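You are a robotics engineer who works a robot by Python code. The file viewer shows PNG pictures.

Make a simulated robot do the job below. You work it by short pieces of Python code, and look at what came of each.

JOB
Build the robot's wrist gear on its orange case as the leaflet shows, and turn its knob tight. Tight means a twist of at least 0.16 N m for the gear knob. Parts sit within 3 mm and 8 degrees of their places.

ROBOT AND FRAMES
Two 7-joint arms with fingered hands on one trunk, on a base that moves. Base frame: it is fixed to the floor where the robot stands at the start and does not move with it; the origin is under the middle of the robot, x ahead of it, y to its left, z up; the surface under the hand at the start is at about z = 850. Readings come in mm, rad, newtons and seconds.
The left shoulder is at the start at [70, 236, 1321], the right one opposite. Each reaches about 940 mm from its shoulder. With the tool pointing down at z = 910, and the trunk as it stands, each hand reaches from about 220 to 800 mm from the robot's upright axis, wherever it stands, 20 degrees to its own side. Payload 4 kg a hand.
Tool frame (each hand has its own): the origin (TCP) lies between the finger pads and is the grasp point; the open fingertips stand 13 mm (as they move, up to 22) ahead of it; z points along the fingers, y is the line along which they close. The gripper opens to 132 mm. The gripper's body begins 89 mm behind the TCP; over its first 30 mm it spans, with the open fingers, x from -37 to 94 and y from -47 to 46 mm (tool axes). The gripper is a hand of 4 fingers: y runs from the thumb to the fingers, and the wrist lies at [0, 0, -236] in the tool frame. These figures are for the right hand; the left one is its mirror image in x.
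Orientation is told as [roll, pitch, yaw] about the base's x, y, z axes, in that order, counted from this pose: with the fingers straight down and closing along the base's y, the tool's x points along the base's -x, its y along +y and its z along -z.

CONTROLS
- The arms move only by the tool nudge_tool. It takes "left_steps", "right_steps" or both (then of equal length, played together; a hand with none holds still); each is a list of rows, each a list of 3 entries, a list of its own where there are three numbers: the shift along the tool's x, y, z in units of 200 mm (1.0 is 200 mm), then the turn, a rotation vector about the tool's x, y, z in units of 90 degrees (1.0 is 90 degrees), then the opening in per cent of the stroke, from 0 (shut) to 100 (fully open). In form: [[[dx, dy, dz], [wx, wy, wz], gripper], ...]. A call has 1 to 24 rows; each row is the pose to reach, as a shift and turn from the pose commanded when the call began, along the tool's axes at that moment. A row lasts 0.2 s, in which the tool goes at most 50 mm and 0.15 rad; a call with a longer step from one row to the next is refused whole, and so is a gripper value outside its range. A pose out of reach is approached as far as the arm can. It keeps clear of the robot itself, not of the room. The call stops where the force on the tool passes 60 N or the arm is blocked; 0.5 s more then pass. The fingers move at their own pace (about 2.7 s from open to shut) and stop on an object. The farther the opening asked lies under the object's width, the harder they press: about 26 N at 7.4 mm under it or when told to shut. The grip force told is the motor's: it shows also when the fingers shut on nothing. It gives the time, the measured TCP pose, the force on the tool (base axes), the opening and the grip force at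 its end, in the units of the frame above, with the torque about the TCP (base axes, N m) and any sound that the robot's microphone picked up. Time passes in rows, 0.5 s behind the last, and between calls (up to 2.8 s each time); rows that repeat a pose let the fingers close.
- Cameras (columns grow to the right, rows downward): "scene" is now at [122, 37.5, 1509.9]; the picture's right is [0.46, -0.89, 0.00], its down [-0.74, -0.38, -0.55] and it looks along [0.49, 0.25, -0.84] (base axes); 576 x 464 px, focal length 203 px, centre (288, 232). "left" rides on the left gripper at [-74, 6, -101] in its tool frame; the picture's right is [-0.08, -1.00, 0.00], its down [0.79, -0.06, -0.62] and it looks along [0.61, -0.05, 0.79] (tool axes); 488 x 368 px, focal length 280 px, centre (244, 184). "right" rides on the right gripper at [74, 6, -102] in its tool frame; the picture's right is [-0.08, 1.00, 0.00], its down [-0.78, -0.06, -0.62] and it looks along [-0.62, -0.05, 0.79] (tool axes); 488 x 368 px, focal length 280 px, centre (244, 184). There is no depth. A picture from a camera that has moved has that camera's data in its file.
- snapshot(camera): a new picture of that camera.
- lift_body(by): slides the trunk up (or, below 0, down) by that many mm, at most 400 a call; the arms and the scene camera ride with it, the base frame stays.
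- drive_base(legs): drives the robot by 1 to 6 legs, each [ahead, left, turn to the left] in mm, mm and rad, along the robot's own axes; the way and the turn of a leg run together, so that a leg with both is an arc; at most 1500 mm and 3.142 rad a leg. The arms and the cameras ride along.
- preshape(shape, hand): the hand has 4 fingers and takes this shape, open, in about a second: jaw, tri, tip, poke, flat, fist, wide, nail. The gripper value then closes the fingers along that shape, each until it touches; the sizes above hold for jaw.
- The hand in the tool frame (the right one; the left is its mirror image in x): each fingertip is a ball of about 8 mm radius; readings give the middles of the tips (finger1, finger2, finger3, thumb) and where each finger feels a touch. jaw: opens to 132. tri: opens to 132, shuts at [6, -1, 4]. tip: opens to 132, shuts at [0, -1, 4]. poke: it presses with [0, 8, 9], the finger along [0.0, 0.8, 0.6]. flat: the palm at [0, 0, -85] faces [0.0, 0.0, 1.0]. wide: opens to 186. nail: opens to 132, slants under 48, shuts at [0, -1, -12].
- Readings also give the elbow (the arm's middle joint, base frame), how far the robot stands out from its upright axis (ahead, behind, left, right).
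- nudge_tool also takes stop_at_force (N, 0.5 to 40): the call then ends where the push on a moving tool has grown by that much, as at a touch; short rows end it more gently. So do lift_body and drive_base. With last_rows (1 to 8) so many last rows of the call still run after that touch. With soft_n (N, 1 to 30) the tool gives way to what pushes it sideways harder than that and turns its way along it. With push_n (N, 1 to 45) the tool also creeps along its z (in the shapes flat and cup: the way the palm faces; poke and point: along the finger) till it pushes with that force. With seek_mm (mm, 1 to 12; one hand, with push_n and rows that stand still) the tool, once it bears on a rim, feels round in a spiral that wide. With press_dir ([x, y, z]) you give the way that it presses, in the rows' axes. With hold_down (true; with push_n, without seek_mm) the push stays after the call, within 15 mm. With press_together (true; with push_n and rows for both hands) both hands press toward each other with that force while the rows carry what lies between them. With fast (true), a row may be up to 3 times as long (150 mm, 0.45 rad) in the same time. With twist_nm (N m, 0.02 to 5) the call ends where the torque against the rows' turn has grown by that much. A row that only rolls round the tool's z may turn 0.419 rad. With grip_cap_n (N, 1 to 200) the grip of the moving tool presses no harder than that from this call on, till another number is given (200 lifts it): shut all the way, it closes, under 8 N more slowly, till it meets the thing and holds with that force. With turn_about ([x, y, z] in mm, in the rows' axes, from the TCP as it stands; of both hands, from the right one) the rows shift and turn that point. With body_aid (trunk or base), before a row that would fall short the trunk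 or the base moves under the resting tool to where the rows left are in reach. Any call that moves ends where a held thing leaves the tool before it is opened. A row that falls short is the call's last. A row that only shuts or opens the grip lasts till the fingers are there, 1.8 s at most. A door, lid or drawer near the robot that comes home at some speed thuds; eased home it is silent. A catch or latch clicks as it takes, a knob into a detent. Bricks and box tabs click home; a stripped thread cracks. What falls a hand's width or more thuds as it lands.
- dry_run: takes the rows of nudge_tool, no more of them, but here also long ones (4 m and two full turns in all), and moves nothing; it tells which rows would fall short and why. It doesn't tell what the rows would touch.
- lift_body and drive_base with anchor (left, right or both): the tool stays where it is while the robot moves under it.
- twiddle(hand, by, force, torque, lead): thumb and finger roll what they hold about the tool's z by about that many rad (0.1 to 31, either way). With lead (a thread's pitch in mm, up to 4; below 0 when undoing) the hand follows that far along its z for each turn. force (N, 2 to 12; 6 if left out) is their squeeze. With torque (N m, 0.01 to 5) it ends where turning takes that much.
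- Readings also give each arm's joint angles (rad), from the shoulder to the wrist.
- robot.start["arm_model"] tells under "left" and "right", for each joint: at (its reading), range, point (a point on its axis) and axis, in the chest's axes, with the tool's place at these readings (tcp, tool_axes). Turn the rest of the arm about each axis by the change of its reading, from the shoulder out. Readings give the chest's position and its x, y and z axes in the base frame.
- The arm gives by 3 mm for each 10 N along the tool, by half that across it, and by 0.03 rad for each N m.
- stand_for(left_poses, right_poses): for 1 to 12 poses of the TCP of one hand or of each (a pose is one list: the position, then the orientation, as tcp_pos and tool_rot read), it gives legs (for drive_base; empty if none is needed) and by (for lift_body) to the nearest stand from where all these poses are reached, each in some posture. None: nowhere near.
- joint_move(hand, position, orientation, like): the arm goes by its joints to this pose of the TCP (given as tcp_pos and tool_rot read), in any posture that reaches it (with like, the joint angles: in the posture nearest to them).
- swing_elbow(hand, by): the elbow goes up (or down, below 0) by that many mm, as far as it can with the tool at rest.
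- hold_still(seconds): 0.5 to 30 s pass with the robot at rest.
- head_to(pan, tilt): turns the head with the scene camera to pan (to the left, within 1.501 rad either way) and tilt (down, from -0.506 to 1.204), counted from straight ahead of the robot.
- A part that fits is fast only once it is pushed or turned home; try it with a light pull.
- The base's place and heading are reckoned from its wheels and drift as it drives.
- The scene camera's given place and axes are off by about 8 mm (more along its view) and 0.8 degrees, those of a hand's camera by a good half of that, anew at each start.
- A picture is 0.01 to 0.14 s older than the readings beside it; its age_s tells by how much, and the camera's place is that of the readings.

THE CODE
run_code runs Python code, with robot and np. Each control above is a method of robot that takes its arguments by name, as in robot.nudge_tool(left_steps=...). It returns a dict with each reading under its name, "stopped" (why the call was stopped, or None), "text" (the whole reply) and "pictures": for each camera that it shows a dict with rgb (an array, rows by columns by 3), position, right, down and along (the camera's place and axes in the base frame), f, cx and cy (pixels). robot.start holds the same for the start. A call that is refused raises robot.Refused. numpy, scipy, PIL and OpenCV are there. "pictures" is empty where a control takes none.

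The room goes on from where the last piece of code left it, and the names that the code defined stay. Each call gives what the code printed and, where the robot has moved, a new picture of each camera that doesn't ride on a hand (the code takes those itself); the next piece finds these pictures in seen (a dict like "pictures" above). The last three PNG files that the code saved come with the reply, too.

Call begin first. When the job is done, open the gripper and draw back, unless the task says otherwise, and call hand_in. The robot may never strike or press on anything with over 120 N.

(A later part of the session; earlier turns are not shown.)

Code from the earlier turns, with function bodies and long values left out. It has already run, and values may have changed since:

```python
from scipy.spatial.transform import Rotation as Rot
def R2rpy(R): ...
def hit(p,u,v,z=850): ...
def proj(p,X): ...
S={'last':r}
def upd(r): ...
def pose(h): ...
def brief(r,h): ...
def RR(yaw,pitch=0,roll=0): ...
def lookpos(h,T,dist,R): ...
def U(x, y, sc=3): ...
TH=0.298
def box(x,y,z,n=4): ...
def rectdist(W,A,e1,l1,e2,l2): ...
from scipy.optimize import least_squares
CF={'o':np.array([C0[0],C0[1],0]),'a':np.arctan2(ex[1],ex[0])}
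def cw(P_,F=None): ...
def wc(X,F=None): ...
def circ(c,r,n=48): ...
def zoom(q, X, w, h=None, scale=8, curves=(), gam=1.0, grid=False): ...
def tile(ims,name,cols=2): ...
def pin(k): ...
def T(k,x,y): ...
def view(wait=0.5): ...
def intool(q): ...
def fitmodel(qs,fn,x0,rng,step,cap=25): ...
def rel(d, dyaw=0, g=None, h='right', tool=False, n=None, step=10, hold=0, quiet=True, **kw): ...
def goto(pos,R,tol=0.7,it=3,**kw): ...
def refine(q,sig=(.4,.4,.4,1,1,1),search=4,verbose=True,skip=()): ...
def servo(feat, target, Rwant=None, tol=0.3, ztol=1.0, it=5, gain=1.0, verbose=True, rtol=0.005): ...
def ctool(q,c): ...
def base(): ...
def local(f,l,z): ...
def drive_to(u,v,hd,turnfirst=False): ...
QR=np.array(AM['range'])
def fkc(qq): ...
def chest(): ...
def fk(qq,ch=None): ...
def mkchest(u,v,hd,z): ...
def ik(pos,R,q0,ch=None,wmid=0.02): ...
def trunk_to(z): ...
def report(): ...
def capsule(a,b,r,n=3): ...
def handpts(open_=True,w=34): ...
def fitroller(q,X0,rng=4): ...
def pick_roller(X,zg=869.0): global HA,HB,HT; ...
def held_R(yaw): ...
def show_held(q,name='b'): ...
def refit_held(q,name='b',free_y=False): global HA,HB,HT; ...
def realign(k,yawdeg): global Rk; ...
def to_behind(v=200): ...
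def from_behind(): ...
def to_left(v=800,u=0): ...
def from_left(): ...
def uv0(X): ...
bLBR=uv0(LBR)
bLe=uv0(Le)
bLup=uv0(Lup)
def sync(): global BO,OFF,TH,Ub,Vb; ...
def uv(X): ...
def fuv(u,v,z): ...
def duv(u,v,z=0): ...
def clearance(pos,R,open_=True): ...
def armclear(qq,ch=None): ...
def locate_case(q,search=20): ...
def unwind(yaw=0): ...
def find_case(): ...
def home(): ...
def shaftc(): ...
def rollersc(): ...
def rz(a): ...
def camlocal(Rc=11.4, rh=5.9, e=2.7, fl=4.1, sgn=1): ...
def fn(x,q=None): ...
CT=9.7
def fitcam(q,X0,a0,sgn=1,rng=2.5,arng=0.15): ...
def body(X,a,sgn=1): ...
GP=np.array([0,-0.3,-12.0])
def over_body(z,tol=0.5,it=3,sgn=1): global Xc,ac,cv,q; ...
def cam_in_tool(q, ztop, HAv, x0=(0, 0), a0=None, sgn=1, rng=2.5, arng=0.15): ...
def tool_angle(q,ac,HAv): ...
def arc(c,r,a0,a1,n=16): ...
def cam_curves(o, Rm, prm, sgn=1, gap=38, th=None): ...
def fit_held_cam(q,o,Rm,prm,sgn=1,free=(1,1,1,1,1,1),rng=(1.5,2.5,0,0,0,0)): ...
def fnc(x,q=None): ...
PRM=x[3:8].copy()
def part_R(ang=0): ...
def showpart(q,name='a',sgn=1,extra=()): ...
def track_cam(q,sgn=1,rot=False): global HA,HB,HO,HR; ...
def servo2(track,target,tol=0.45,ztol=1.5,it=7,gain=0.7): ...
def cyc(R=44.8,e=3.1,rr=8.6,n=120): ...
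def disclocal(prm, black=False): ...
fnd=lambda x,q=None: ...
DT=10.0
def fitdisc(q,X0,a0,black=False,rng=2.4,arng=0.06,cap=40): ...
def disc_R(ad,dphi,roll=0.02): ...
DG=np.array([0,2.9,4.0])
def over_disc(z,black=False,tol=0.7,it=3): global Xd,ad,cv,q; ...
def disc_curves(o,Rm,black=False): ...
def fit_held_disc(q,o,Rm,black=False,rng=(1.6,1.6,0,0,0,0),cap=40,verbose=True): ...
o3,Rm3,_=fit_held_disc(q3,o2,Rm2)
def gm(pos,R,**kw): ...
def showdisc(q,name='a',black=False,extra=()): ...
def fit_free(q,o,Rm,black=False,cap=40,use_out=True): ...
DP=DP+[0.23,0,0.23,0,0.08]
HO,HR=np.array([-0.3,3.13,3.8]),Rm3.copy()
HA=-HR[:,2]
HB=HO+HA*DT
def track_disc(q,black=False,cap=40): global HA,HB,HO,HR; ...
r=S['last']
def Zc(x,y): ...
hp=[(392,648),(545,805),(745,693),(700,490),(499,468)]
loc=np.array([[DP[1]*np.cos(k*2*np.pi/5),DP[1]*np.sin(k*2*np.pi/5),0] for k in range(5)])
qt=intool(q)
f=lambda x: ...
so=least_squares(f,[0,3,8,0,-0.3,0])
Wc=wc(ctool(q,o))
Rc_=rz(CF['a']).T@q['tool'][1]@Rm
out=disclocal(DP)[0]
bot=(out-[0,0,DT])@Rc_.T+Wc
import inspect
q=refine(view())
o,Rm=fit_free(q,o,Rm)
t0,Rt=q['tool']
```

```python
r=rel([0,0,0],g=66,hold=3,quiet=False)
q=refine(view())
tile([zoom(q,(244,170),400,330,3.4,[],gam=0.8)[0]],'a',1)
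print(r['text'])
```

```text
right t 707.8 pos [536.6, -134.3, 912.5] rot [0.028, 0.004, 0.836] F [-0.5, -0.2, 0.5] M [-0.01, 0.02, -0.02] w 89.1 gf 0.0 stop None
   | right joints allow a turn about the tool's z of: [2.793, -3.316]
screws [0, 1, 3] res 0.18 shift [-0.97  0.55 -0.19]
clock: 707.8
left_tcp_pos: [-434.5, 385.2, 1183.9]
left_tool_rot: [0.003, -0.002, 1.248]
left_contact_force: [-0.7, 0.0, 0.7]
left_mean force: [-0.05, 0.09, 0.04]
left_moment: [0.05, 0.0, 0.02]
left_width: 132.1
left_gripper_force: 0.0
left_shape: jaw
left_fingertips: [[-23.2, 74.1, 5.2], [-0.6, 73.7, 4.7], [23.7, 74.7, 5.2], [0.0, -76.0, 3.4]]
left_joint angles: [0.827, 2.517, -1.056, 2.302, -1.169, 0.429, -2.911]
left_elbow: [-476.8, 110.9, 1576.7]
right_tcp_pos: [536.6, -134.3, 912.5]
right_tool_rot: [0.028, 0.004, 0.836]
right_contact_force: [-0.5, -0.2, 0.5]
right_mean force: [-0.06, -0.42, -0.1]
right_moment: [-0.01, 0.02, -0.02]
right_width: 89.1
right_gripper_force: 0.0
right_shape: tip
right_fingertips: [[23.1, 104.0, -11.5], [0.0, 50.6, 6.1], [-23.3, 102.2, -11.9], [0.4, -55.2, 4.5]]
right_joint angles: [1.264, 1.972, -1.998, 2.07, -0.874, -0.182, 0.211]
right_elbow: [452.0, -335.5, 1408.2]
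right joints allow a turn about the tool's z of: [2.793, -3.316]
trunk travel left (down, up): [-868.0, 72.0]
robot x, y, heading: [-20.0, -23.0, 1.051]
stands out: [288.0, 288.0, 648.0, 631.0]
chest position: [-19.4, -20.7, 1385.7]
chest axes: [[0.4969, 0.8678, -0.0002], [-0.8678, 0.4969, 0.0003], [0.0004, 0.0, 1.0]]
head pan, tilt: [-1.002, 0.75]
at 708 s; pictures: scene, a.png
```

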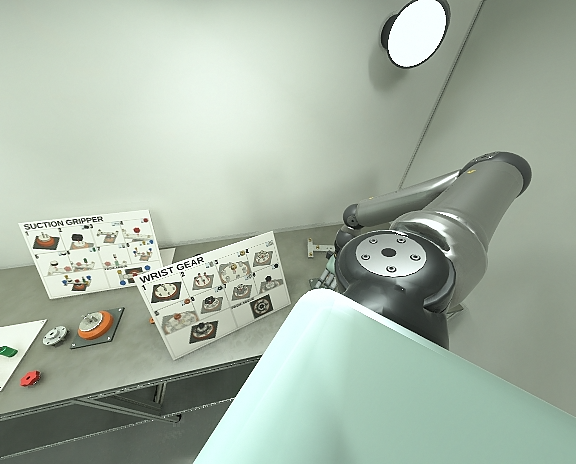

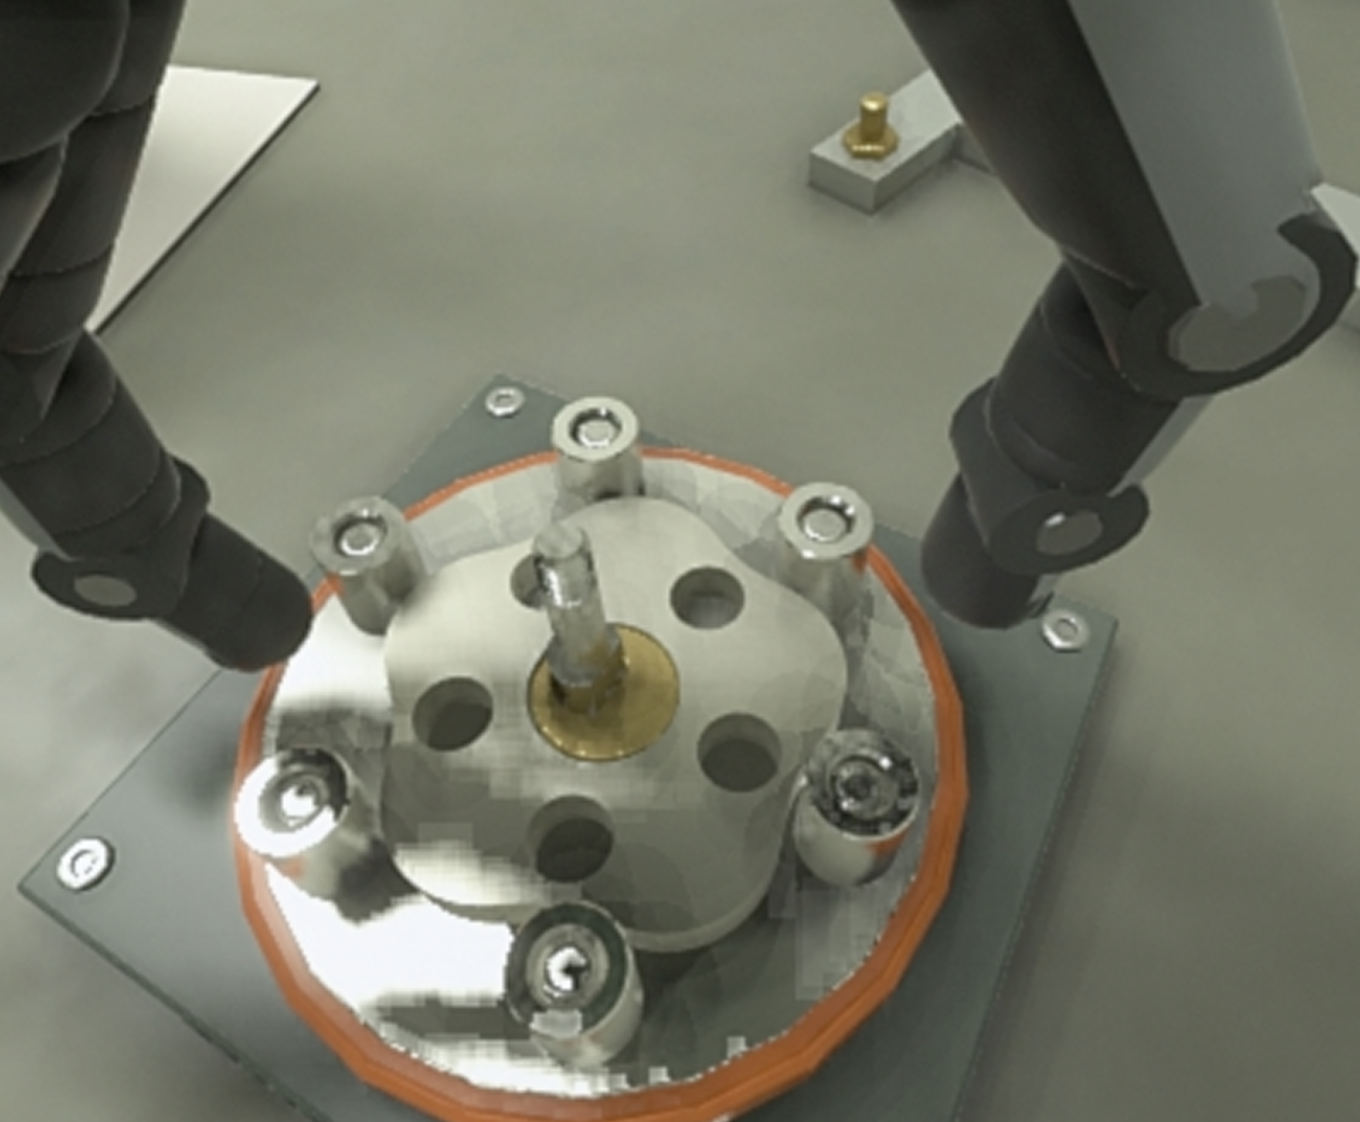

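```python
t0,Rt=q['tool']
o=Rt.T@(cw([3,0,884])-t0); Rm=Rt.T@rz(CF['a'])
o,Rm=fit_free(q,o,Rm)
print('disc centre case',wc(t0+Rt@o),'rot',Rot.from_matrix(rz(-CF['a'])@Rt@Rm).as_rotvec()*57.3)
tile([zoom(q,(244,160),260,230,5,rollersc()+[cw(circ([0,0,923],3))]+[(ctool(q,c),1) for c in disc_curves(o,Rm)],gam=0.8)[0]],'b',1)
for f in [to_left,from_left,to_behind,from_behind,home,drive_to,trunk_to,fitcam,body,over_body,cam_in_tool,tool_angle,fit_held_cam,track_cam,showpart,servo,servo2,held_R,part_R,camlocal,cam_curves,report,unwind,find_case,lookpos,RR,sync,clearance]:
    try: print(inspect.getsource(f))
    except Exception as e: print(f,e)
```

```text
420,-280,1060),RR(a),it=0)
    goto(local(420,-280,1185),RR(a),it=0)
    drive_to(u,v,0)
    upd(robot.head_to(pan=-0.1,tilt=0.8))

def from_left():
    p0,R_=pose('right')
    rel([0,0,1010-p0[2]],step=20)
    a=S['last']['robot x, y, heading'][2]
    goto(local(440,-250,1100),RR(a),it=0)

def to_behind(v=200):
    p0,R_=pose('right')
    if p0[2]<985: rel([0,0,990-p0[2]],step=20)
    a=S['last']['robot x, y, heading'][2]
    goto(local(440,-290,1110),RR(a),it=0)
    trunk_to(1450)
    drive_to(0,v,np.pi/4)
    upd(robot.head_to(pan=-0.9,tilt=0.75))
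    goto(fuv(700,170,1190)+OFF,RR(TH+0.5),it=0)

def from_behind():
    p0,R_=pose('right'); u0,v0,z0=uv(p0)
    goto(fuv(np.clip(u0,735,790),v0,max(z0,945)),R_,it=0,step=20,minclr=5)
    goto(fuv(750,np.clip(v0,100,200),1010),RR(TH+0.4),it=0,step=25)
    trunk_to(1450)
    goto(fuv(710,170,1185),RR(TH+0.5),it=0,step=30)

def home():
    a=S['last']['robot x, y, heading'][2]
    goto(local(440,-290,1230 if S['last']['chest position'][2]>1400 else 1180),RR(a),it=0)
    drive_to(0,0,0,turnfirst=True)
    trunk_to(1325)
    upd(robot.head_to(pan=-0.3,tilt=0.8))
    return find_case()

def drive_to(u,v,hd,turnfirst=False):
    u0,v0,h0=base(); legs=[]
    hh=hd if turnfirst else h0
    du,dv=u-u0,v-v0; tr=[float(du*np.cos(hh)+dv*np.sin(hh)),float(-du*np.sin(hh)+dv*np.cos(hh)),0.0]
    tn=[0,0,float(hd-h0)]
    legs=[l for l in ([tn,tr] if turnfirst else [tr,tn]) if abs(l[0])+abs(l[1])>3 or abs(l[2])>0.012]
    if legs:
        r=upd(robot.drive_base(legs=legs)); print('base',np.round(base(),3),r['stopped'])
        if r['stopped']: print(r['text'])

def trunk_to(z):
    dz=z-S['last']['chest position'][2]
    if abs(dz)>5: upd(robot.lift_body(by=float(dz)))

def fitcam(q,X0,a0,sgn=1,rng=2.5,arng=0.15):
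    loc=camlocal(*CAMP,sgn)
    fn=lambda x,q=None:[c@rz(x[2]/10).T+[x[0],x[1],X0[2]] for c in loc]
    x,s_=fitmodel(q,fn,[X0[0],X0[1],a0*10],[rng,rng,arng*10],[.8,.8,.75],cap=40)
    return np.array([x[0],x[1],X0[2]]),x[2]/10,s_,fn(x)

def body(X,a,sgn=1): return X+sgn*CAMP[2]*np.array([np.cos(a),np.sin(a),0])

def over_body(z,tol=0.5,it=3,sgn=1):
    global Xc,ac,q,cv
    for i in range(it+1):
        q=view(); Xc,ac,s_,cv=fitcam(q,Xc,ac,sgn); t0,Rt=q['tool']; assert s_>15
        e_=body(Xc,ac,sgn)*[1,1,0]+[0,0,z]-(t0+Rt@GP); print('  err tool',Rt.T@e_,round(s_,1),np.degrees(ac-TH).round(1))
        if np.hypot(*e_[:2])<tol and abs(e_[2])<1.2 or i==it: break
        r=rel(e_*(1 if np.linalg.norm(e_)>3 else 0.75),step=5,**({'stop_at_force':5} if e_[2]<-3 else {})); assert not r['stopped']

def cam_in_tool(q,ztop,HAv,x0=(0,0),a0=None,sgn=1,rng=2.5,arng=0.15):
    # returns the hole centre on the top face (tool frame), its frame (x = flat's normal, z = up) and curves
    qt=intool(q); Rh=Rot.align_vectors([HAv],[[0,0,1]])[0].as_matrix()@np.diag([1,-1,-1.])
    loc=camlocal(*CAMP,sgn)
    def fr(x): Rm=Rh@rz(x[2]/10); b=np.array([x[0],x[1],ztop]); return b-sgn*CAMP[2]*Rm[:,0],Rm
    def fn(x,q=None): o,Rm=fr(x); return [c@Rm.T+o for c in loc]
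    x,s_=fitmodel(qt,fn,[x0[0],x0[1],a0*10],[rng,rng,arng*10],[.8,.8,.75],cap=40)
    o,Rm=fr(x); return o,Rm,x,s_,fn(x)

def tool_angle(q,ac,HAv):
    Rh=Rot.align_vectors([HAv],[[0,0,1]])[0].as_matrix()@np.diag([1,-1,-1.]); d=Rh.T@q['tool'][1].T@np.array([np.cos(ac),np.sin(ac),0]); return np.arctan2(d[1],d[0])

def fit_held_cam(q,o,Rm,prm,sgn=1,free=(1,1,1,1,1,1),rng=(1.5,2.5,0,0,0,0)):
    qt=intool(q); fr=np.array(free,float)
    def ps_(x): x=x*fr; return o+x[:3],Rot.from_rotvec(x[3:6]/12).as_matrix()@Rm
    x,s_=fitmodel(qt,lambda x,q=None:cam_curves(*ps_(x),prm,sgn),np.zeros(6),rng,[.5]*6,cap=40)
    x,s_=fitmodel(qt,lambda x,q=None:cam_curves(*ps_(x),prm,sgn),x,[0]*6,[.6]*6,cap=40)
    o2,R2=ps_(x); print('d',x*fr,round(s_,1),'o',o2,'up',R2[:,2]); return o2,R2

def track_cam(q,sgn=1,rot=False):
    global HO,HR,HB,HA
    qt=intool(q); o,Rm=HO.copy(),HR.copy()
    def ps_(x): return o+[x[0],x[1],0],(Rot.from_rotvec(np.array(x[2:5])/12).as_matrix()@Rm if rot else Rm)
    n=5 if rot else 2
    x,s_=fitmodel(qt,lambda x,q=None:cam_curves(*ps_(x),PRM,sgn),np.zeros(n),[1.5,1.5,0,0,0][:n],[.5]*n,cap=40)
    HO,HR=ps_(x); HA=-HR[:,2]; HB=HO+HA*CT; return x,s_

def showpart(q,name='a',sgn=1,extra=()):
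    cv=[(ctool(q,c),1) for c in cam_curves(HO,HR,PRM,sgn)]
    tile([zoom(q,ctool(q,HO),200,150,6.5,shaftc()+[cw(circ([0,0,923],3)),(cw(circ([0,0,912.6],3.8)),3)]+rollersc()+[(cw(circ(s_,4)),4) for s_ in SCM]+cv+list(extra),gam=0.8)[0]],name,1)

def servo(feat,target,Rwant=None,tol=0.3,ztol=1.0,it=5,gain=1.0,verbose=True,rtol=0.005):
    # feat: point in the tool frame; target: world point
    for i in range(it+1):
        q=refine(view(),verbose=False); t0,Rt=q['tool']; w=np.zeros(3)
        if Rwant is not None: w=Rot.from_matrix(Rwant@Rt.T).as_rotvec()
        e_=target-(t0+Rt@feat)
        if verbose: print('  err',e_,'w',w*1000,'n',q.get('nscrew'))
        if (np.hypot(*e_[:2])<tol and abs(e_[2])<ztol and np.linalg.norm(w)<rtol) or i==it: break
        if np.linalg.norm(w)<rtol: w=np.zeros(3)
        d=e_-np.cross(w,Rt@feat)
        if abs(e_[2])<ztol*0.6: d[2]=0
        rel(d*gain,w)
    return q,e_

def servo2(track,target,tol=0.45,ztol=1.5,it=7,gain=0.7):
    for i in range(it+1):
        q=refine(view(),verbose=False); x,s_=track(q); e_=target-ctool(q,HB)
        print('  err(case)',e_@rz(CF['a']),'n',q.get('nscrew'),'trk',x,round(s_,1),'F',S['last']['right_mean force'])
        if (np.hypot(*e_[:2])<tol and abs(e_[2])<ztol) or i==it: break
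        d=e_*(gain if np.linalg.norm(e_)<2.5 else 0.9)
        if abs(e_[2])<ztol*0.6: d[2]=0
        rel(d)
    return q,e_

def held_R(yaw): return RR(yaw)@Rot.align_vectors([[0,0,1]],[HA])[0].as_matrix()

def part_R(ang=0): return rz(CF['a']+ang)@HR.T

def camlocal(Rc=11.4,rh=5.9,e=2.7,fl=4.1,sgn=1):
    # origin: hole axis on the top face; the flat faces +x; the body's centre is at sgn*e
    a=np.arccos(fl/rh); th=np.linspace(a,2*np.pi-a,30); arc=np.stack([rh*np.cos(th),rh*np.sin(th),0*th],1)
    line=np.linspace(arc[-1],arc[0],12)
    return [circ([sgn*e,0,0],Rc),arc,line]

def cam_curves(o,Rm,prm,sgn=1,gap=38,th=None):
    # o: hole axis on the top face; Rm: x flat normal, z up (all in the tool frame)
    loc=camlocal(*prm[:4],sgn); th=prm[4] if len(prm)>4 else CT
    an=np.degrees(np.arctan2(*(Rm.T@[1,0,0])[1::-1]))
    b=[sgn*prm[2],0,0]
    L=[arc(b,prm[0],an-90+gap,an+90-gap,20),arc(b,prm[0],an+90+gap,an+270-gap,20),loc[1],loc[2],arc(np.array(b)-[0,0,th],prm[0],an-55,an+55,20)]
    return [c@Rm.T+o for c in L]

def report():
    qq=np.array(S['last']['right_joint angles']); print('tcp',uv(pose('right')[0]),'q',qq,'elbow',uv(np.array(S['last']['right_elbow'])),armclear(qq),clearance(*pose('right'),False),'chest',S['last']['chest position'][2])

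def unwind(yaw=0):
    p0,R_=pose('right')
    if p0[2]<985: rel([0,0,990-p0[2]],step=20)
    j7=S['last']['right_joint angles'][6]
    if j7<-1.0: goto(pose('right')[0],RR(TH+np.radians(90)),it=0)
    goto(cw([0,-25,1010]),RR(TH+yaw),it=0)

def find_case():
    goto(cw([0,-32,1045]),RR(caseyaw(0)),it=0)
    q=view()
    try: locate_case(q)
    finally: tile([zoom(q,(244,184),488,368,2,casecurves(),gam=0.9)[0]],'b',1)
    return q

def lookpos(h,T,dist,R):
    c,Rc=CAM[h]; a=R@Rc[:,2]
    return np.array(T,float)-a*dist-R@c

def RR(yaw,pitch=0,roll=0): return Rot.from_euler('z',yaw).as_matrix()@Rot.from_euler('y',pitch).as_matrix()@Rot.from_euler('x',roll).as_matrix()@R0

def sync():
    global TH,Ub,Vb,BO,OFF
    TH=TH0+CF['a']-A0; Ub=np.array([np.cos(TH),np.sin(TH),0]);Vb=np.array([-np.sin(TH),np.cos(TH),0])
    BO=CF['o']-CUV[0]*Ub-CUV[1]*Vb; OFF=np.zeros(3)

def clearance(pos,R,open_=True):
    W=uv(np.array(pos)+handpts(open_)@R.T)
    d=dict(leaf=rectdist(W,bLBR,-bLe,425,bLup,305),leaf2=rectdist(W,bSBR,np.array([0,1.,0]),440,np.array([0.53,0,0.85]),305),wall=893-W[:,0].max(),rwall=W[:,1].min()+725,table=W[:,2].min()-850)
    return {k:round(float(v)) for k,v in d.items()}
at 708 s; pictures: b.png
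```

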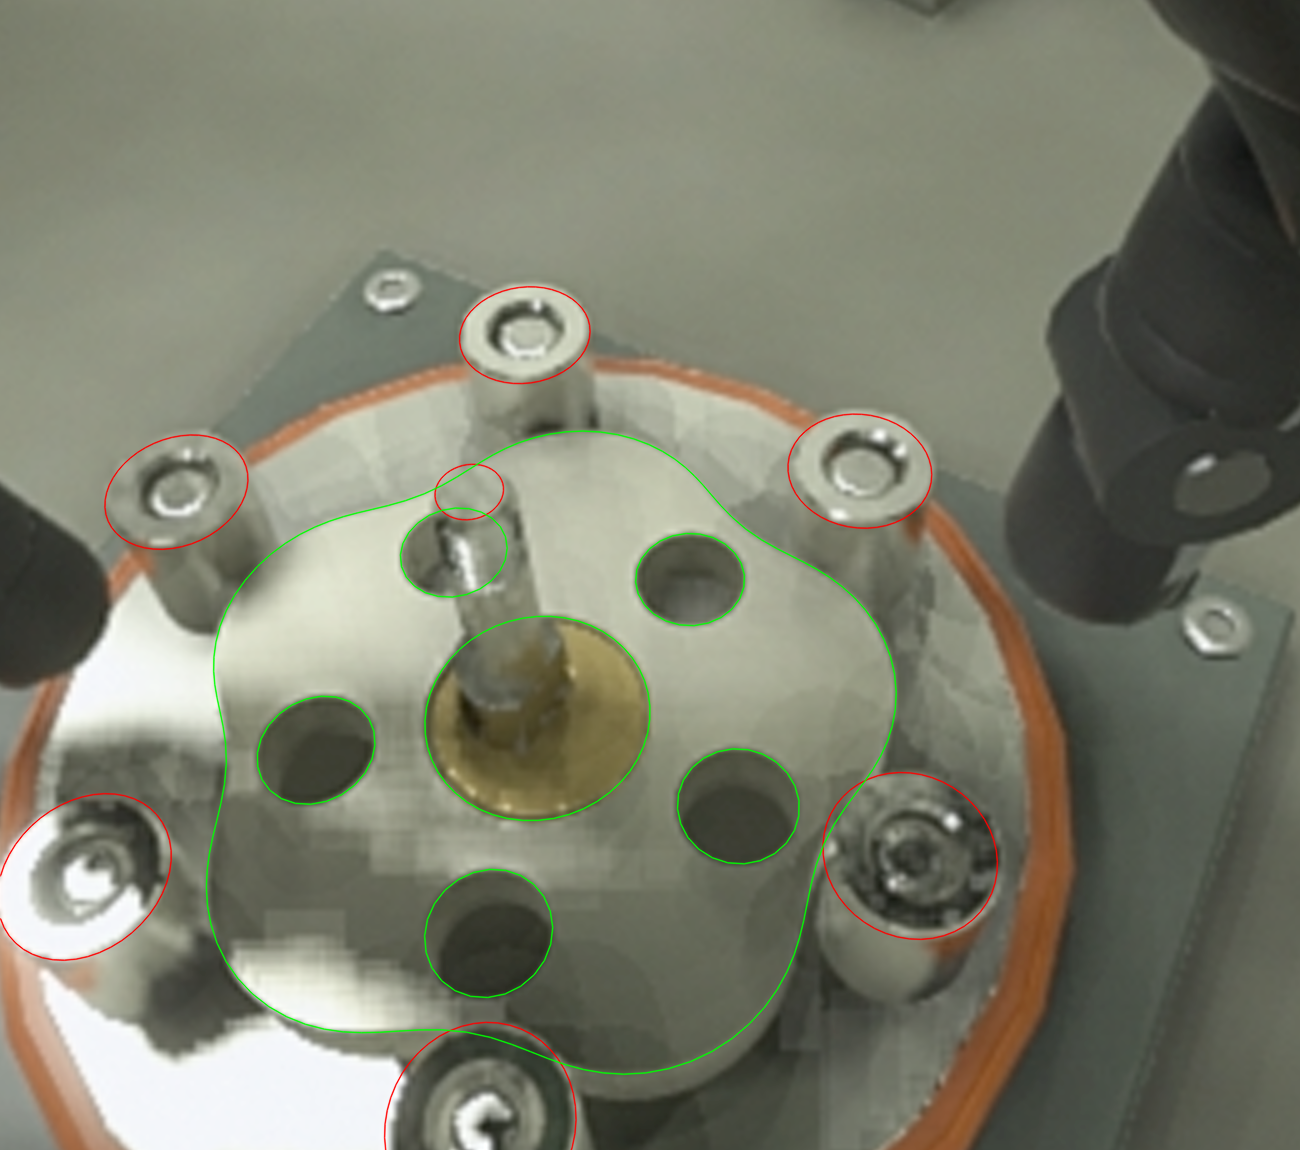

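```python
print('disc centre case',wc(t0+Rt@o),'rot',Rot.from_matrix(rz(-CF['a'])@Rt@Rm).as_rotvec()*57.3)
print(base()); print('GP',GP,'DG',DG,'PRM',PRM, 'CT',CT)
```

```text
disc centre case [  2.85  -0.4  884.43] rot [-0.09  0.2   2.48]
(np.float64(-1.463641493428898), np.float64(-21.756166164252488), np.float64(0.7933029603770354))
GP [  0.   -0.3 -12. ] DG [0.  2.9 4. ] PRM [11.99  5.99  3.17  4.3   9.37] CT 9.7
at 708 s; pictures: none, as the robot has not moved
```

```python
p0,R_=pose('right')
rel([0,0,1000-p0[2]],step=15)
a=S['last']['robot x, y, heading'][2]
goto(cw([0,-20,1110]),RR(a-0.3),it=0); report()
trunk_to(1450); report()
goto(local(420,-280,1185),RR(a),it=0); report()
```

```text
tcp [ 480.96 -265.45 1109.5 ] q [ 1.01  2.32 -1.25  2.43 -1.22  0.16  0.5 ] elbow [ 286.55 -454.55 1513.3 ] {'leaf': 309, 'wall': 355, 'rwall': 207} {'leaf': 186, 'leaf2': 644, 'wall': 352, 'rwall': 399, 'table': 245} chest 1389.9
tcp [ 483.   -265.16 1167.7 ] q [ 1.    2.32 -1.25  2.43 -1.21  0.16  0.5 ] elbow [ 288.17 -452.7  1576.  ] {'leaf': 349, 'wall': 355, 'rwall': 208} {'leaf': 212, 'leaf2': 660, 'wall': 350, 'rwall': 400, 'table': 304} chest 1449.0
right hand would fall short: row 3 (row 3: joint 4, 5 at its end (1 is at the shoulder); short by 32.0 mm and 0.017 rad; another posture of the arm reaches the last pose; with body_aid the robot looks for a place from which the rows are in reach)
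right fingertips at the last pose, as now bent (base frame): [[329.0, 232.0, 1196.0], [385.0, 226.0, 1178.0], [351.0, 272.0, 1196.0], [476.0, 175.0, 1180.0]]
Traceback (most recent call last):
  File "code107", line 7, in <module>
    goto(local(420,-280,1185),RR(a),it=0); report()
    ~~~~^^^^^^^^^^^^^^^^^^^^^^^^^^^^^^^^^
  File "code34", line 6, in goto
    r=gmove(pos,R,open_=False,quiet=True,**kw)
  File "code20", line 14, in gmove
    return smove(h,pos,R,**kw)
  File "code9", line 13, in smove
    if not safe(h,pos,R): raise Exception('not in reach')
                          ^^^^^^^^^^^^^^^^^^^^^^^^^^^^^^^
Exception: not in reach
at 713 s; pictures: scene
```

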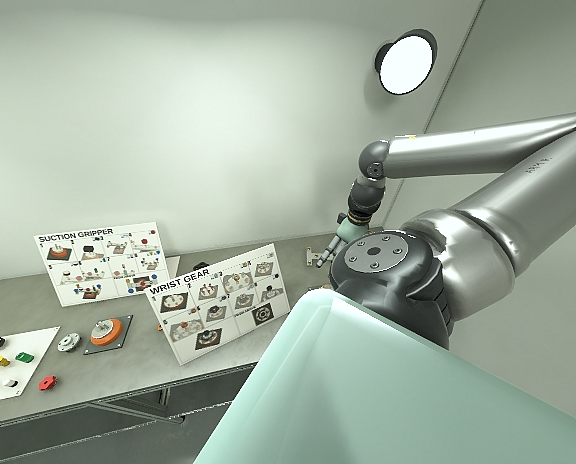

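```python
a=S['last']['robot x, y, heading'][2]
goto(fuv(620,-120,1175),RR(a-0.2),it=0); report()
goto(local(480,-280,1185),RR(a),it=0); report()
drive_to(0,780,0)
upd(robot.head_to(pan=-0.5,tilt=0.8)); report()
```

```text
tcp [ 621.14 -116.15 1174.8 ] q [ 0.13  1.8  -0.18  2.01 -1.43  0.18  0.62] elbow [ 472.07 -358.04 1522.3 ] {'leaf': 261, 'wall': 215, 'rwall': 303} {'leaf': 67, 'leaf2': 481, 'wall': 213, 'rwall': 543, 'table': 311} chest 1448.6
tcp [ 532.6   120.02 1186.3 ] q [-0.76  2.41  0.62  2.06 -1.01  0.35  1.14] elbow [ 513.28 -138.91 1628.3 ] {'leaf': 265, 'wall': 303, 'rwall': 517} {'leaf': 77, 'leaf2': 392, 'wall': 299, 'rwall': 767, 'table': 322} chest 1449.3
base [ 15.55 752.99  -0.  ] None
tcp [ 491.63  470.33 1187.8 ] q [-0.76  2.41  0.62  2.06 -1.01  0.35  1.14] elbow [ 294.82  297.27 1625.1 ] {'leaf': 276, 'wall': 346, 'rwall': 962} {'leaf': 102, 'leaf2': 320, 'wall': 341, 'rwall': 1132, 'table': 324} chest 1447.7
at 724 s; pictures: scene
```

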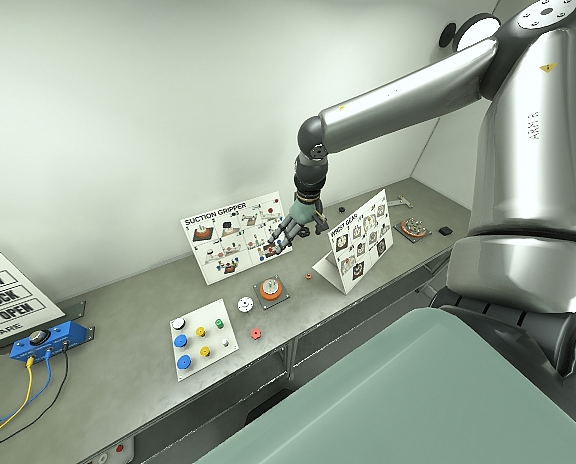

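```python
upd(robot.preshape(shape='nail',hand='right'))
rel([0,0,0],g=26,hold=2,grip_cap_n=9)
goto(fuv(500,490,1130),RR(TH),it=0); report()
q1=view()
tile([zoom(q1,(244,184),488,368,2.6,[(circ(fuv(526,397,860),12),0)],gam=0.9)[0]],'a',1)
print(bLBR,bLe,bLup)
```

```text
tcp [ 501.15  488.81 1130.  ] q [-0.92  2.47  0.62  2.02 -0.91  0.24  1.19] elbow [ 331.51  317.59 1600.6 ] {'leaf': 229, 'wall': 340, 'rwall': 979} {'leaf': 84, 'leaf2': 281, 'wall': 334, 'rwall': 1150, 'table': 266} chest 1447.7
[479.92 -82.55 851.  ] [ 0.25 -0.97  0.  ] [0.51 0.13 0.85]
at 730 s; pictures: scene, a.png
```

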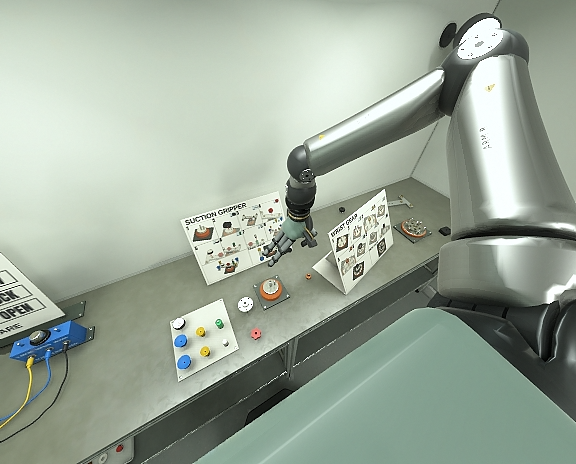

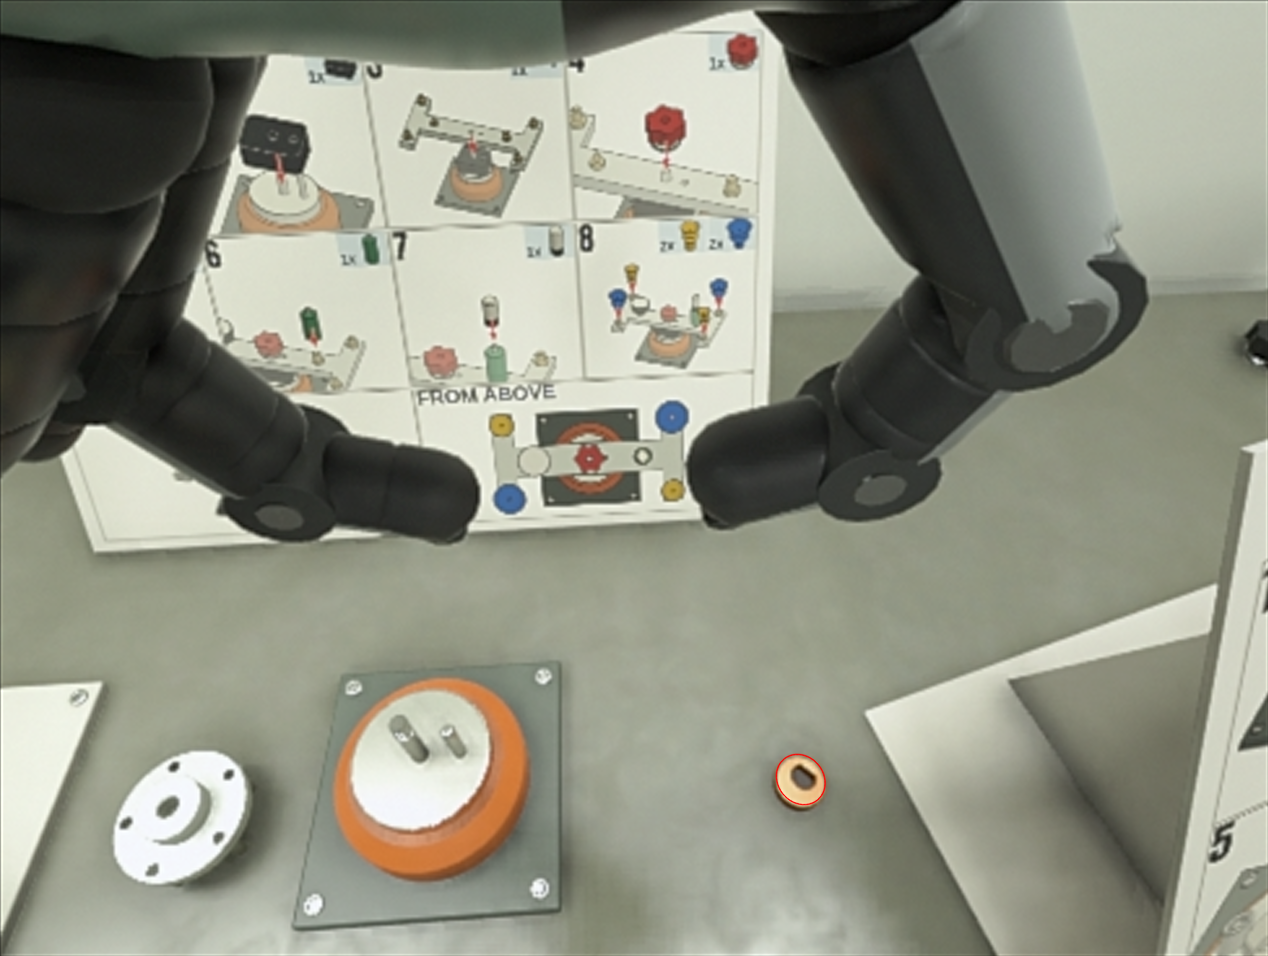

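```python
goto(fuv(505,470,1080),RR(TH),it=0); report()
trunk_to(1330); report()
goto(fuv(505,465,940),RR(TH),it=0); report()
q2=view()
X0=hit(q1,*U(801,780,2.6),860)
Xc,ac,s_,cv=fitcam(q2,X0+[0,0,0],TH-np.radians(45),-1,rng=6,arng=0.45)
print(uv(Xc),np.degrees(ac-TH),s_)
tile([zoom(q2,(244,184),488,368,1.6,cv,gam=0.9)[0],zoom(q2,Xc,60,60,9.8,cv,gam=0.9)[0]],'a',2)
```

```text
tcp [ 504.45  469.94 1079.  ] q [-1.02  2.46  0.57  1.95 -0.84  0.17  1.13] elbow [ 341.68  314.18 1571.6 ] {'leaf': 176, 'wall': 333, 'rwall': 976} {'leaf': 46, 'leaf2': 251, 'wall': 329, 'rwall': 1131, 'table': 215} chest 1448.6
tcp [505.48 470.3  960.8 ] q [-1.03  2.46  0.58  1.95 -0.85  0.17  1.13] elbow [ 341.34  312.1  1452.7 ] {'leaf': 81, 'wall': 333, 'rwall': 976} {'leaf': 54, 'leaf2': 187, 'wall': 328, 'rwall': 1132, 'table': 97} chest 1329.6
tcp [504.98 465.67 939.5 ] q [-1.08  2.46  0.56  1.93 -0.82  0.14  1.11] elbow [ 351.02  316.27 1440.  ] {'leaf': 64, 'wall': 333, 'rwall': 976} {'leaf': 51, 'leaf2': 177, 'wall': 329, 'rwall': 1127, 'table': 75} chest 1329.5
[527.93 395.8  860.  ] -44.85202898063716 27.62736697146118
at 734 s; pictures: scene, a.png
```

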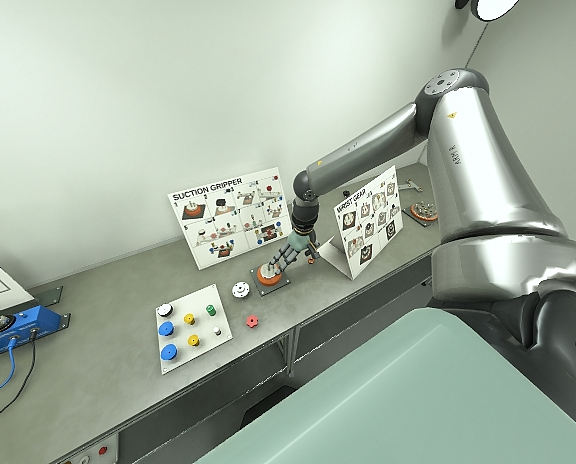

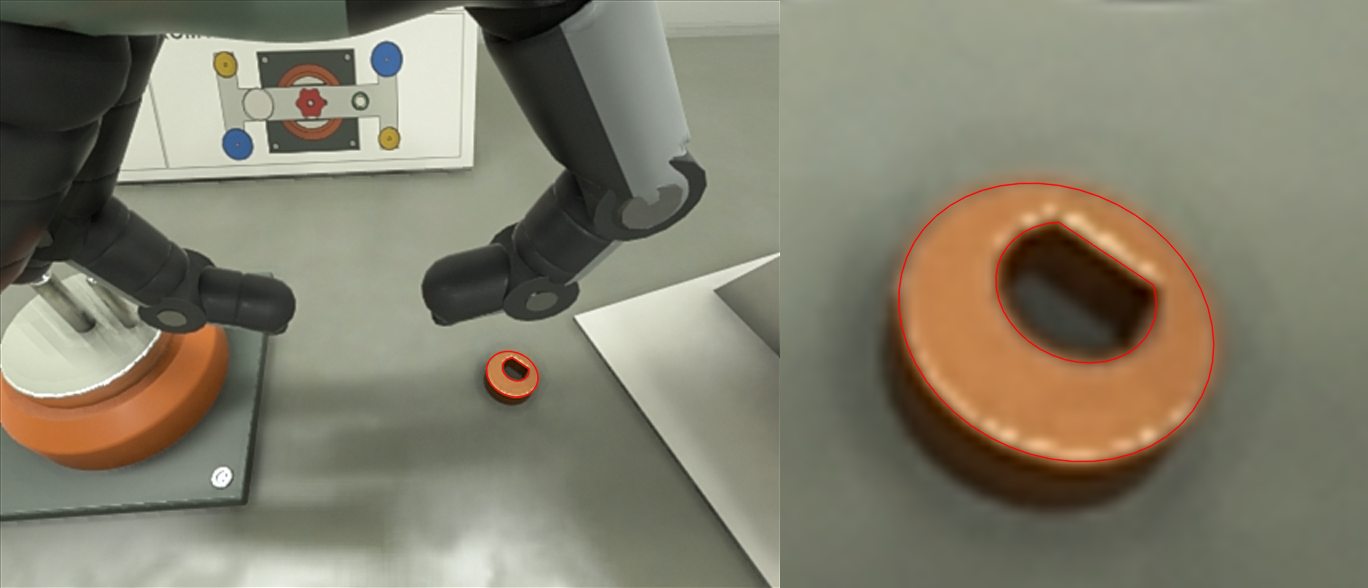

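```python
B=body(Xc,ac,-1); print(uv(B))
for psi in (-105,-90,60,75,90):
  for lean in (10,13,16):
    pt=np.radians(lean)*(-1 if psi>0 else 1)
    R=RR(TH+np.radians(psi),pt,0.03); pos=B*[1,1,0]+[0,0,858.5]-R@GP
    W=uv(pos+handpts(False)@R.T); Wc=uv(pos+box((50,96),(-15,22),(-135,-88),3)@R.T)
    print(psi,lean,'wrist',uv(pos+R@[0,0,-236]),clearance(pos,R,False),'cam',round(rectdist(Wc,bLBR,-bLe,425,bLup,305)))
```

```text
[525.81 397.92 860.  ]
-105 10 wrist [ 509.54  362.03 1079.01] {'leaf': 1, 'leaf2': 54, 'wall': 254, 'rwall': 1027, 'table': -17} cam 91
-105 13 wrist [ 506.57  350.93 1076.67] {'leaf': 1, 'leaf2': 55, 'wall': 254, 'rwall': 1014, 'table': -17} cam 84
-105 16 wrist [ 503.63  339.97 1073.73] {'leaf': 2, 'leaf2': 55, 'wall': 254, 'rwall': 1001, 'table': -17} cam 78
-90 10 wrist [ 519.39  359.04 1079.01] {'leaf': 3, 'leaf2': 56, 'wall': 256, 'rwall': 1033, 'table': -17} cam 84
-90 13 wrist [ 519.39  347.55 1076.67] {'leaf': 3, 'leaf2': 57, 'wall': 256, 'rwall': 1019, 'table': -17} cam 78
-90 16 wrist [ 519.39  336.2  1073.73] {'leaf': 4, 'leaf2': 57, 'wall': 256, 'rwall': 1006, 'table': -17} cam 72
60 10 wrist [ 511.92  361.04 1079.01] {'leaf': 1, 'leaf2': 121, 'wall': 311, 'rwall': 1013, 'table': -17} cam 1
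60 13 wrist [ 506.18  351.09 1076.67] {'leaf': 1, 'leaf2': 122, 'wall': 313, 'rwall': 1009, 'table': -17} cam 1
60 16 wrist [ 500.51  341.26 1073.73] {'leaf': 1, 'leaf2': 123, 'wall': 315, 'rwall': 997, 'table': -17} cam 2
75 10 wrist [ 521.94  358.7  1079.01] {'leaf': 0, 'leaf2': 113, 'wall': 307, 'rwall': 1006, 'table': -17} cam 19
75 13 wrist [ 518.97  347.61 1076.67] {'leaf': 0, 'leaf2': 114, 'wall': 307, 'rwall': 1001, 'table': -17} cam 20
75 16 wrist [ 516.03  336.64 1073.73] {'leaf': 0, 'leaf2': 114, 'wall': 307, 'rwall': 996, 'table': -17} cam 21
90 10 wrist [ 532.22  359.04 1079.01] {'leaf': 3, 'leaf2': 109, 'wall': 303, 'rwall': 1007, 'table': -17} cam 41
90 13 wrist [ 532.22  347.55 1076.67] {'leaf': 2, 'leaf2': 109, 'wall': 303, 'rwall': 1002, 'table': -17} cam 43
90 16 wrist [ 532.22  336.2  1073.73] {'leaf': 3, 'leaf2': 109, 'wall': 303, 'rwall': 997, 'table': -17} cam 46
at 734 s; pictures: none, as the robot has not moved
```

```python
for psi in (-105,-90,75,82,90,100):
  for lean in (10,13,16):
    pt=np.radians(lean)*(1 if psi>0 else -1)
    R=RR(TH+np.radians(psi),pt,0.03); pos=B*[1,1,0]+[0,0,858.5]-R@GP
    Wc=uv(pos+box((50,96),(-15,22),(-135,-88),3)@R.T)
    q0=np.array(S['last']['right_joint angles']); q0[6]-=np.radians(psi)*(1 if psi>0 else 0.5)
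    qq,er=ik(pos,R,q0)
    print(psi,lean,'wrist',uv(pos+R@[0,0,-236]),clearance(pos,R,False)['leaf'],'cam',round(rectdist(Wc,bLBR,-bLe,425,bLup,305)),qq,round(er,1),armclear(qq)['leaf'])
print(QR)
```

```text
-105 10 wrist [ 529.67  437.14 1079.01] 28 cam 136 [-1.13  2.55  0.3   1.82 -0.61  0.06  2.88] 23.3 -6
-105 13 wrist [ 532.64  448.23 1076.67] 35 cam 143 [-1.13  2.55  0.33  1.83 -0.67  0.04  2.89] 26.9 -1
-105 16 wrist [ 535.58  459.2  1073.73] 41 cam 149 [-1.13  2.55  0.35  1.84 -0.72  0.02  2.89] 30.8 4
-90 10 wrist [ 519.39  436.8  1079.01] 28 cam 128 [-1.13  2.55  0.29  1.84 -0.59  0.01  2.63] 21.1 -2
-90 13 wrist [ 519.39  448.29 1076.67] 36 cam 134 [-1.13  2.55  0.31  1.85 -0.64 -0.02  2.64] 24.2 5
-90 16 wrist [ 519.39  459.64 1073.73] 39 cam 140 [-1.13  2.55  0.33  1.87 -0.69 -0.05  2.65] 27.7 11
75 10 wrist [ 542.07  433.82 1079.01] 19 cam 19 [-1.13  2.55  0.31  1.8  -0.63  0.13 -0.27] 25.3 -13
75 13 wrist [ 545.04  444.91 1076.67] 21 cam 21 [-1.13  2.55  0.33  1.81 -0.68  0.11 -0.27] 28.9 -7
75 16 wrist [ 547.98  455.87 1073.73] 22 cam 22 [-1.13  2.55  0.35  1.82 -0.73  0.09 -0.26] 32.7 -2
82 10 wrist [ 537.57  435.53 1079.01] 25 cam 25 [-1.13  2.55  0.31  1.81 -0.62  0.1  -0.39] 24.7 -10
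82 13 wrist [ 539.17  446.91 1076.67] 26 cam 26 [-1.13  2.55  0.33  1.82 -0.68  0.08 -0.38] 28.0 -4
82 16 wrist [ 540.75  458.14 1073.73] 27 cam 27 [-1.13  2.55  0.35  1.83 -0.72  0.05 -0.37] 31.6 2
90 10 wrist [ 532.22  436.8  1079.01] 29 cam 33 [-1.13  2.55  0.31  1.82 -0.62  0.07 -0.52] 23.8 -7
90 13 wrist [ 532.22  448.29 1076.67] 33 cam 33 [-1.13  2.55  0.33  1.83 -0.67  0.04 -0.51] 26.9 0
90 16 wrist [ 532.22  459.64 1073.73] 32 cam 32 [-1.13  2.55  0.35  1.85 -0.71  0.01 -0.5 ] 30.2 6
100 10 wrist [ 525.38  437.33 1079.01] 24 cam 43 [-1.13  2.55  0.3   1.83 -0.6   0.04 -0.69] 22.4 -4
100 13 wrist [ 523.38  448.64 1076.67] 32 cam 42 [-1.13  2.55  0.32  1.85 -0.65 -0.   -0.67] 25.1 3
100 16 wrist [ 521.41  459.82 1073.73] 39 cam 40 [-1.13  2.55  0.34  1.87 -0.69 -0.04 -0.66] 28.1 10
[[-1.15  2.97]
 [-0.4   2.57]
 [-2.57  2.57]
 [ 0.03  2.51]
 [-1.47  1.47]
 [-2.01  2.01]
 [-3.    3.  ]]
at 734 s; pictures: none, as the robot has not moved
```

```python
c0,A0_=chest(); print(uv(c0))
psi,lean=88,14
R=RR(TH+np.radians(psi),np.radians(lean),0.03); pos=B*[1,1,0]+[0,0,858.5]-R@GP
for (ub,vb,hd,zc) in [(15,753,0,1250),(15,850,0,1280),(15,900,-0.2,1280),(15,950,-0.3,1280),(15,950,-0.5,1280),(15,1000,-0.4,1250),(15,900,-0.4,1250),(15,900,-0.4,1200)]:
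    ch=(fuv(ub,vb,zc),rz(TH+hd))
    q0=np.array(S['last']['right_joint angles']); q0[6]-=np.radians(psi)
    qq,er=ik(pos,R,q0,ch)
    print((ub,vb,hd,zc),qq,round(er,1),armclear(qq,ch)['leaf'],uv(fk(qq,ch)[2]).round(0)[2:6].tolist())
```

```text
[  22.57  754.14 1329.5 ]
(15, 753, 0, 1250) [-1.13  2.55  0.53  1.77 -0.96  0.13 -0.5 ] 6.1 22 [[159.0, 457.0, 1287.0], [361.0, 333.0, 1352.0], [518.0, 465.0, 1159.0], [525.0, 443.0, 1084.0]]
(15, 850, 0, 1280) [-1.13  2.55  0.26  1.64 -0.72  0.19 -0.62] 2.5 30 [[159.0, 554.0, 1317.0], [358.0, 424.0, 1377.0], [521.0, 477.0, 1153.0], [530.0, 450.0, 1080.0]]
(15, 900, -0.2, 1280) [-1.13  2.55  0.41  1.59 -0.76  0.16 -0.82] 27.7 24 [[98.0, 581.0, 1317.0], [269.0, 417.0, 1380.0], [467.0, 458.0, 1183.0], [480.0, 434.0, 1109.0]]
(15, 950, -0.3, 1280) [-1.13  2.55  0.44  1.54 -0.72  0.16 -0.95] 41.5 47 [[65.0, 624.0, 1317.0], [220.0, 445.0, 1380.0], [432.0, 460.0, 1195.0], [448.0, 436.0, 1122.0]]
(15, 950, -0.5, 1280) [-1.13  2.55  0.62  1.63 -0.72  0.07 -1.06] 76.1 111 [[-0.0, 621.0, 1317.0], [119.0, 417.0, 1384.0], [347.0, 437.0, 1221.0], [369.0, 421.0, 1147.0]]
(15, 1000, -0.4, 1250) [-1.13  2.55  0.54  1.47 -0.77  0.18 -1.09] 50.6 71 [[32.0, 671.0, 1287.0], [170.0, 479.0, 1352.0], [402.0, 471.0, 1192.0], [421.0, 444.0, 1121.0]]
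(15, 900, -0.4, 1250) [-1.13  2.55  0.66  1.64 -0.85  0.1  -0.96] 53.9 59 [[32.0, 571.0, 1287.0], [172.0, 381.0, 1355.0], [401.0, 433.0, 1199.0], [418.0, 415.0, 1124.0]]
(15, 900, -0.4, 1200) [-1.13  2.55  0.77  1.6  -0.99  0.12 -0.99] 44.2 43 [[32.0, 571.0, 1237.0], [173.0, 383.0, 1308.0], [418.0, 442.0, 1181.0], [434.0, 421.0, 1107.0]]
at 734 s; pictures: none, as the robot has not moved
```

```python
print(robot.start['right_joint angles'])
rng_=np.random.default_rng(0)
for (ub,vb,hd,zc) in [(22,754,0,1330),(22,754,0,1250),(22,850,0,1280),(22,850,0.2,1280)]:
    ch=(fuv(ub,vb,zc),rz(TH+hd)); sols=[]
    for k in range(14):
        q0=QR[:,0]+(QR[:,1]-QR[:,0])*rng_.uniform(.15,.85,7)
        qq,er=ik(pos,R,q0,ch)
        if er<1.5 and not any(np.abs(qq-s).max()<0.3 for s in sols): sols.append(qq)
    print((ub,vb,hd,zc))
    for qq in sols: print('   ',qq,armclear(qq,ch)['leaf'],uv(fk(qq,ch)[2]).round(0)[3:6].tolist())
```

```text
[2.117, 0.061, -1.73, 1.552, -1.461, 0.546, 1.478]
(22, 754, 0, 1330)
    [ 1.53  0.72 -2.12  1.55 -1.21 -0.15 -0.68] 32 [[366.0, 307.0, 1304.0], [546.0, 463.0, 1153.0], [534.0, 452.0, 1076.0]]
    [ 1.74 -0.37  2.49  1.66  0.48  0.2   0.32] 32 [[419.0, 624.0, 1362.0], [522.0, 466.0, 1152.0], [534.0, 452.0, 1076.0]]
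(22, 754, 0, 1250)
    [ 1.97 -0.37  2.55  1.81  0.46  0.28  0.22] 32 [[403.0, 625.0, 1355.0], [515.0, 466.0, 1151.0], [534.0, 452.0, 1076.0]]
    [ 1.79  0.73 -2.25  1.71 -1.25 -0.02 -0.6 ] 33 [[360.0, 302.0, 1292.0], [538.0, 470.0, 1152.0], [534.0, 452.0, 1076.0]]
(22, 850, 0, 1280)
    [ 0.25  0.45 -0.08  1.66  0.54 -1.99  2.63] 33 [[196.0, 463.0, 984.0], [472.0, 481.0, 1039.0], [534.0, 452.0, 1076.0]]
    [-1.13  2.55  0.25  1.65 -0.72  0.18 -0.62] 32 [[365.0, 423.0, 1377.0], [524.0, 478.0, 1151.0], [533.0, 451.0, 1077.0]]
    [ 1.65  0.93 -2.12  1.55 -1.26 -0.12 -0.9 ] 32 [[319.0, 350.0, 1282.0], [543.0, 463.0, 1153.0], [534.0, 452.0, 1076.0]]
    [ 0.3   0.14  0.42  1.66 -0.61 -1.99 -2.98] 26 [[218.0, 550.0, 962.0], [462.0, 436.0, 1048.0], [534.0, 452.0, 1075.0]]
    [ 1.14 -0.38  1.34  1.51  1.4  -0.24  0.58] 33 [[396.0, 713.0, 1150.0], [553.0, 479.0, 1147.0], [534.0, 452.0, 1076.0]]
    [ 1.72 -0.27  2.23  1.65  0.71  0.19  0.21] 33 [[429.0, 680.0, 1312.0], [523.0, 468.0, 1152.0], [534.0, 452.0, 1076.0]]
(22, 850, 0.2, 1280)
    [ 1.63 -0.11  2.07  1.77  0.84  0.04  0.17] 33 [[474.0, 711.0, 1287.0], [534.0, 470.0, 1152.0], [534.0, 452.0, 1076.0]]
    [-0.98  2.19  0.16  1.77 -0.84  0.04 -0.7 ] 33 [[374.0, 392.0, 1368.0], [535.0, 473.0, 1152.0], [534.0, 452.0, 1076.0]]
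    [ 1.56  1.29 -1.98  1.69 -1.33 -0.23 -0.92] 30 [[319.0, 335.0, 1266.0], [547.0, 456.0, 1153.0], [534.0, 452.0, 1076.0]]
    [ 0.01  0.41  0.33  1.81  0.34 -1.99  2.7 ] 33 [[197.0, 492.0, 966.0], [469.0, 476.0, 1040.0], [534.0, 452.0, 1076.0]]
at 734 s; pictures: none, as the robot has not moved
```

```python
goto(fuv(505,465,1060),RR(TH),it=0); report()
trunk_to(1450)
goto(fuv(500,560,1195),RR(TH+0.3),it=0); report()
p0,R_=pose('right')
qq,er=ik(p0,R_,np.array([1.7,0.6,-2.1,1.8,-1.2,0.2,0.8])); print(qq,er,uv(fk(qq)[2]).round(0)[3:6].tolist())
qa=np.array(S['last']['right_joint angles'])
for a in np.linspace(0,1,7):
    t,Rr,pts=fk(qa+(qq-qa)*a); print(uv(t).round(0),uv(pts[3]).round(0),Rr[:,2].round(2))
```

```text
tcp [ 505.39  465.25 1060.  ] q [-0.78  2.43  0.59  2.01 -0.98  0.36  1.11] elbow [ 302.28  305.95 1507.3 ] {'leaf': 156, 'wall': 332, 'rwall': 967} {'leaf': 38, 'leaf2': 240, 'wall': 328, 'rwall': 1127, 'table': 196} chest 1329.5
tcp [ 499.97  560.06 1199.2 ] q [-0.89  2.56  0.85  2.03 -1.05  0.37  1.04] elbow [ 336.99  349.75 1624.6 ] {'leaf': 324, 'wall': 338, 'rwall': 1010} {'leaf': 178, 'leaf2': 329, 'wall': 331, 'rwall': 1224, 'table': 335} chest 1450.8
[ 2.16  0.63 -2.16  2.01 -1.18  0.33  1.01] 0.0001478480232699183 [[345.0, 333.0, 1601.0], [475.0, 566.0, 1510.0], [500.0, 560.0, 1436.0]]
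[ 498.  559. 1201.] [ 336.  345. 1627.] [ 0.  0. -1.]
[ 504.  356. 1265.] [ 198.  249. 1647.] [ 0.16  0.02 -0.99]
[ 460.  297. 1234.] [ 105.  187. 1566.] [ 0.17  0.24 -0.96]
[ 464.  384. 1177.] [ 116.  168. 1456.] [ 0.09  0.51 -0.85]
[ 479.  529. 1167.] [ 213.  193. 1408.] [-0.11  0.61 -0.79]
[ 474.  612. 1174.] [ 316.  252. 1467.] [-0.21  0.41 -0.89]
[ 500.  560. 1199.] [ 345.  333. 1601.] [ 0.  0. -1.]
at 739 s; pictures: scene
```

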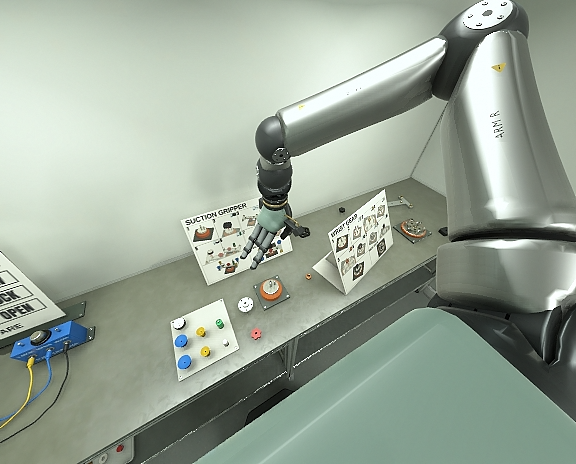

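```python
try:
    r=upd(robot.joint_move(hand='right',position=list(map(float,p0)),orientation=list(map(float,R2rpy(R_))),like=list(map(float,qq)))); brief(r,'right'); report()
except robot.Refused as e: print('refused',e)
```

```text
refused it found no way there; nothing moved
at 739 s; pictures: scene
```

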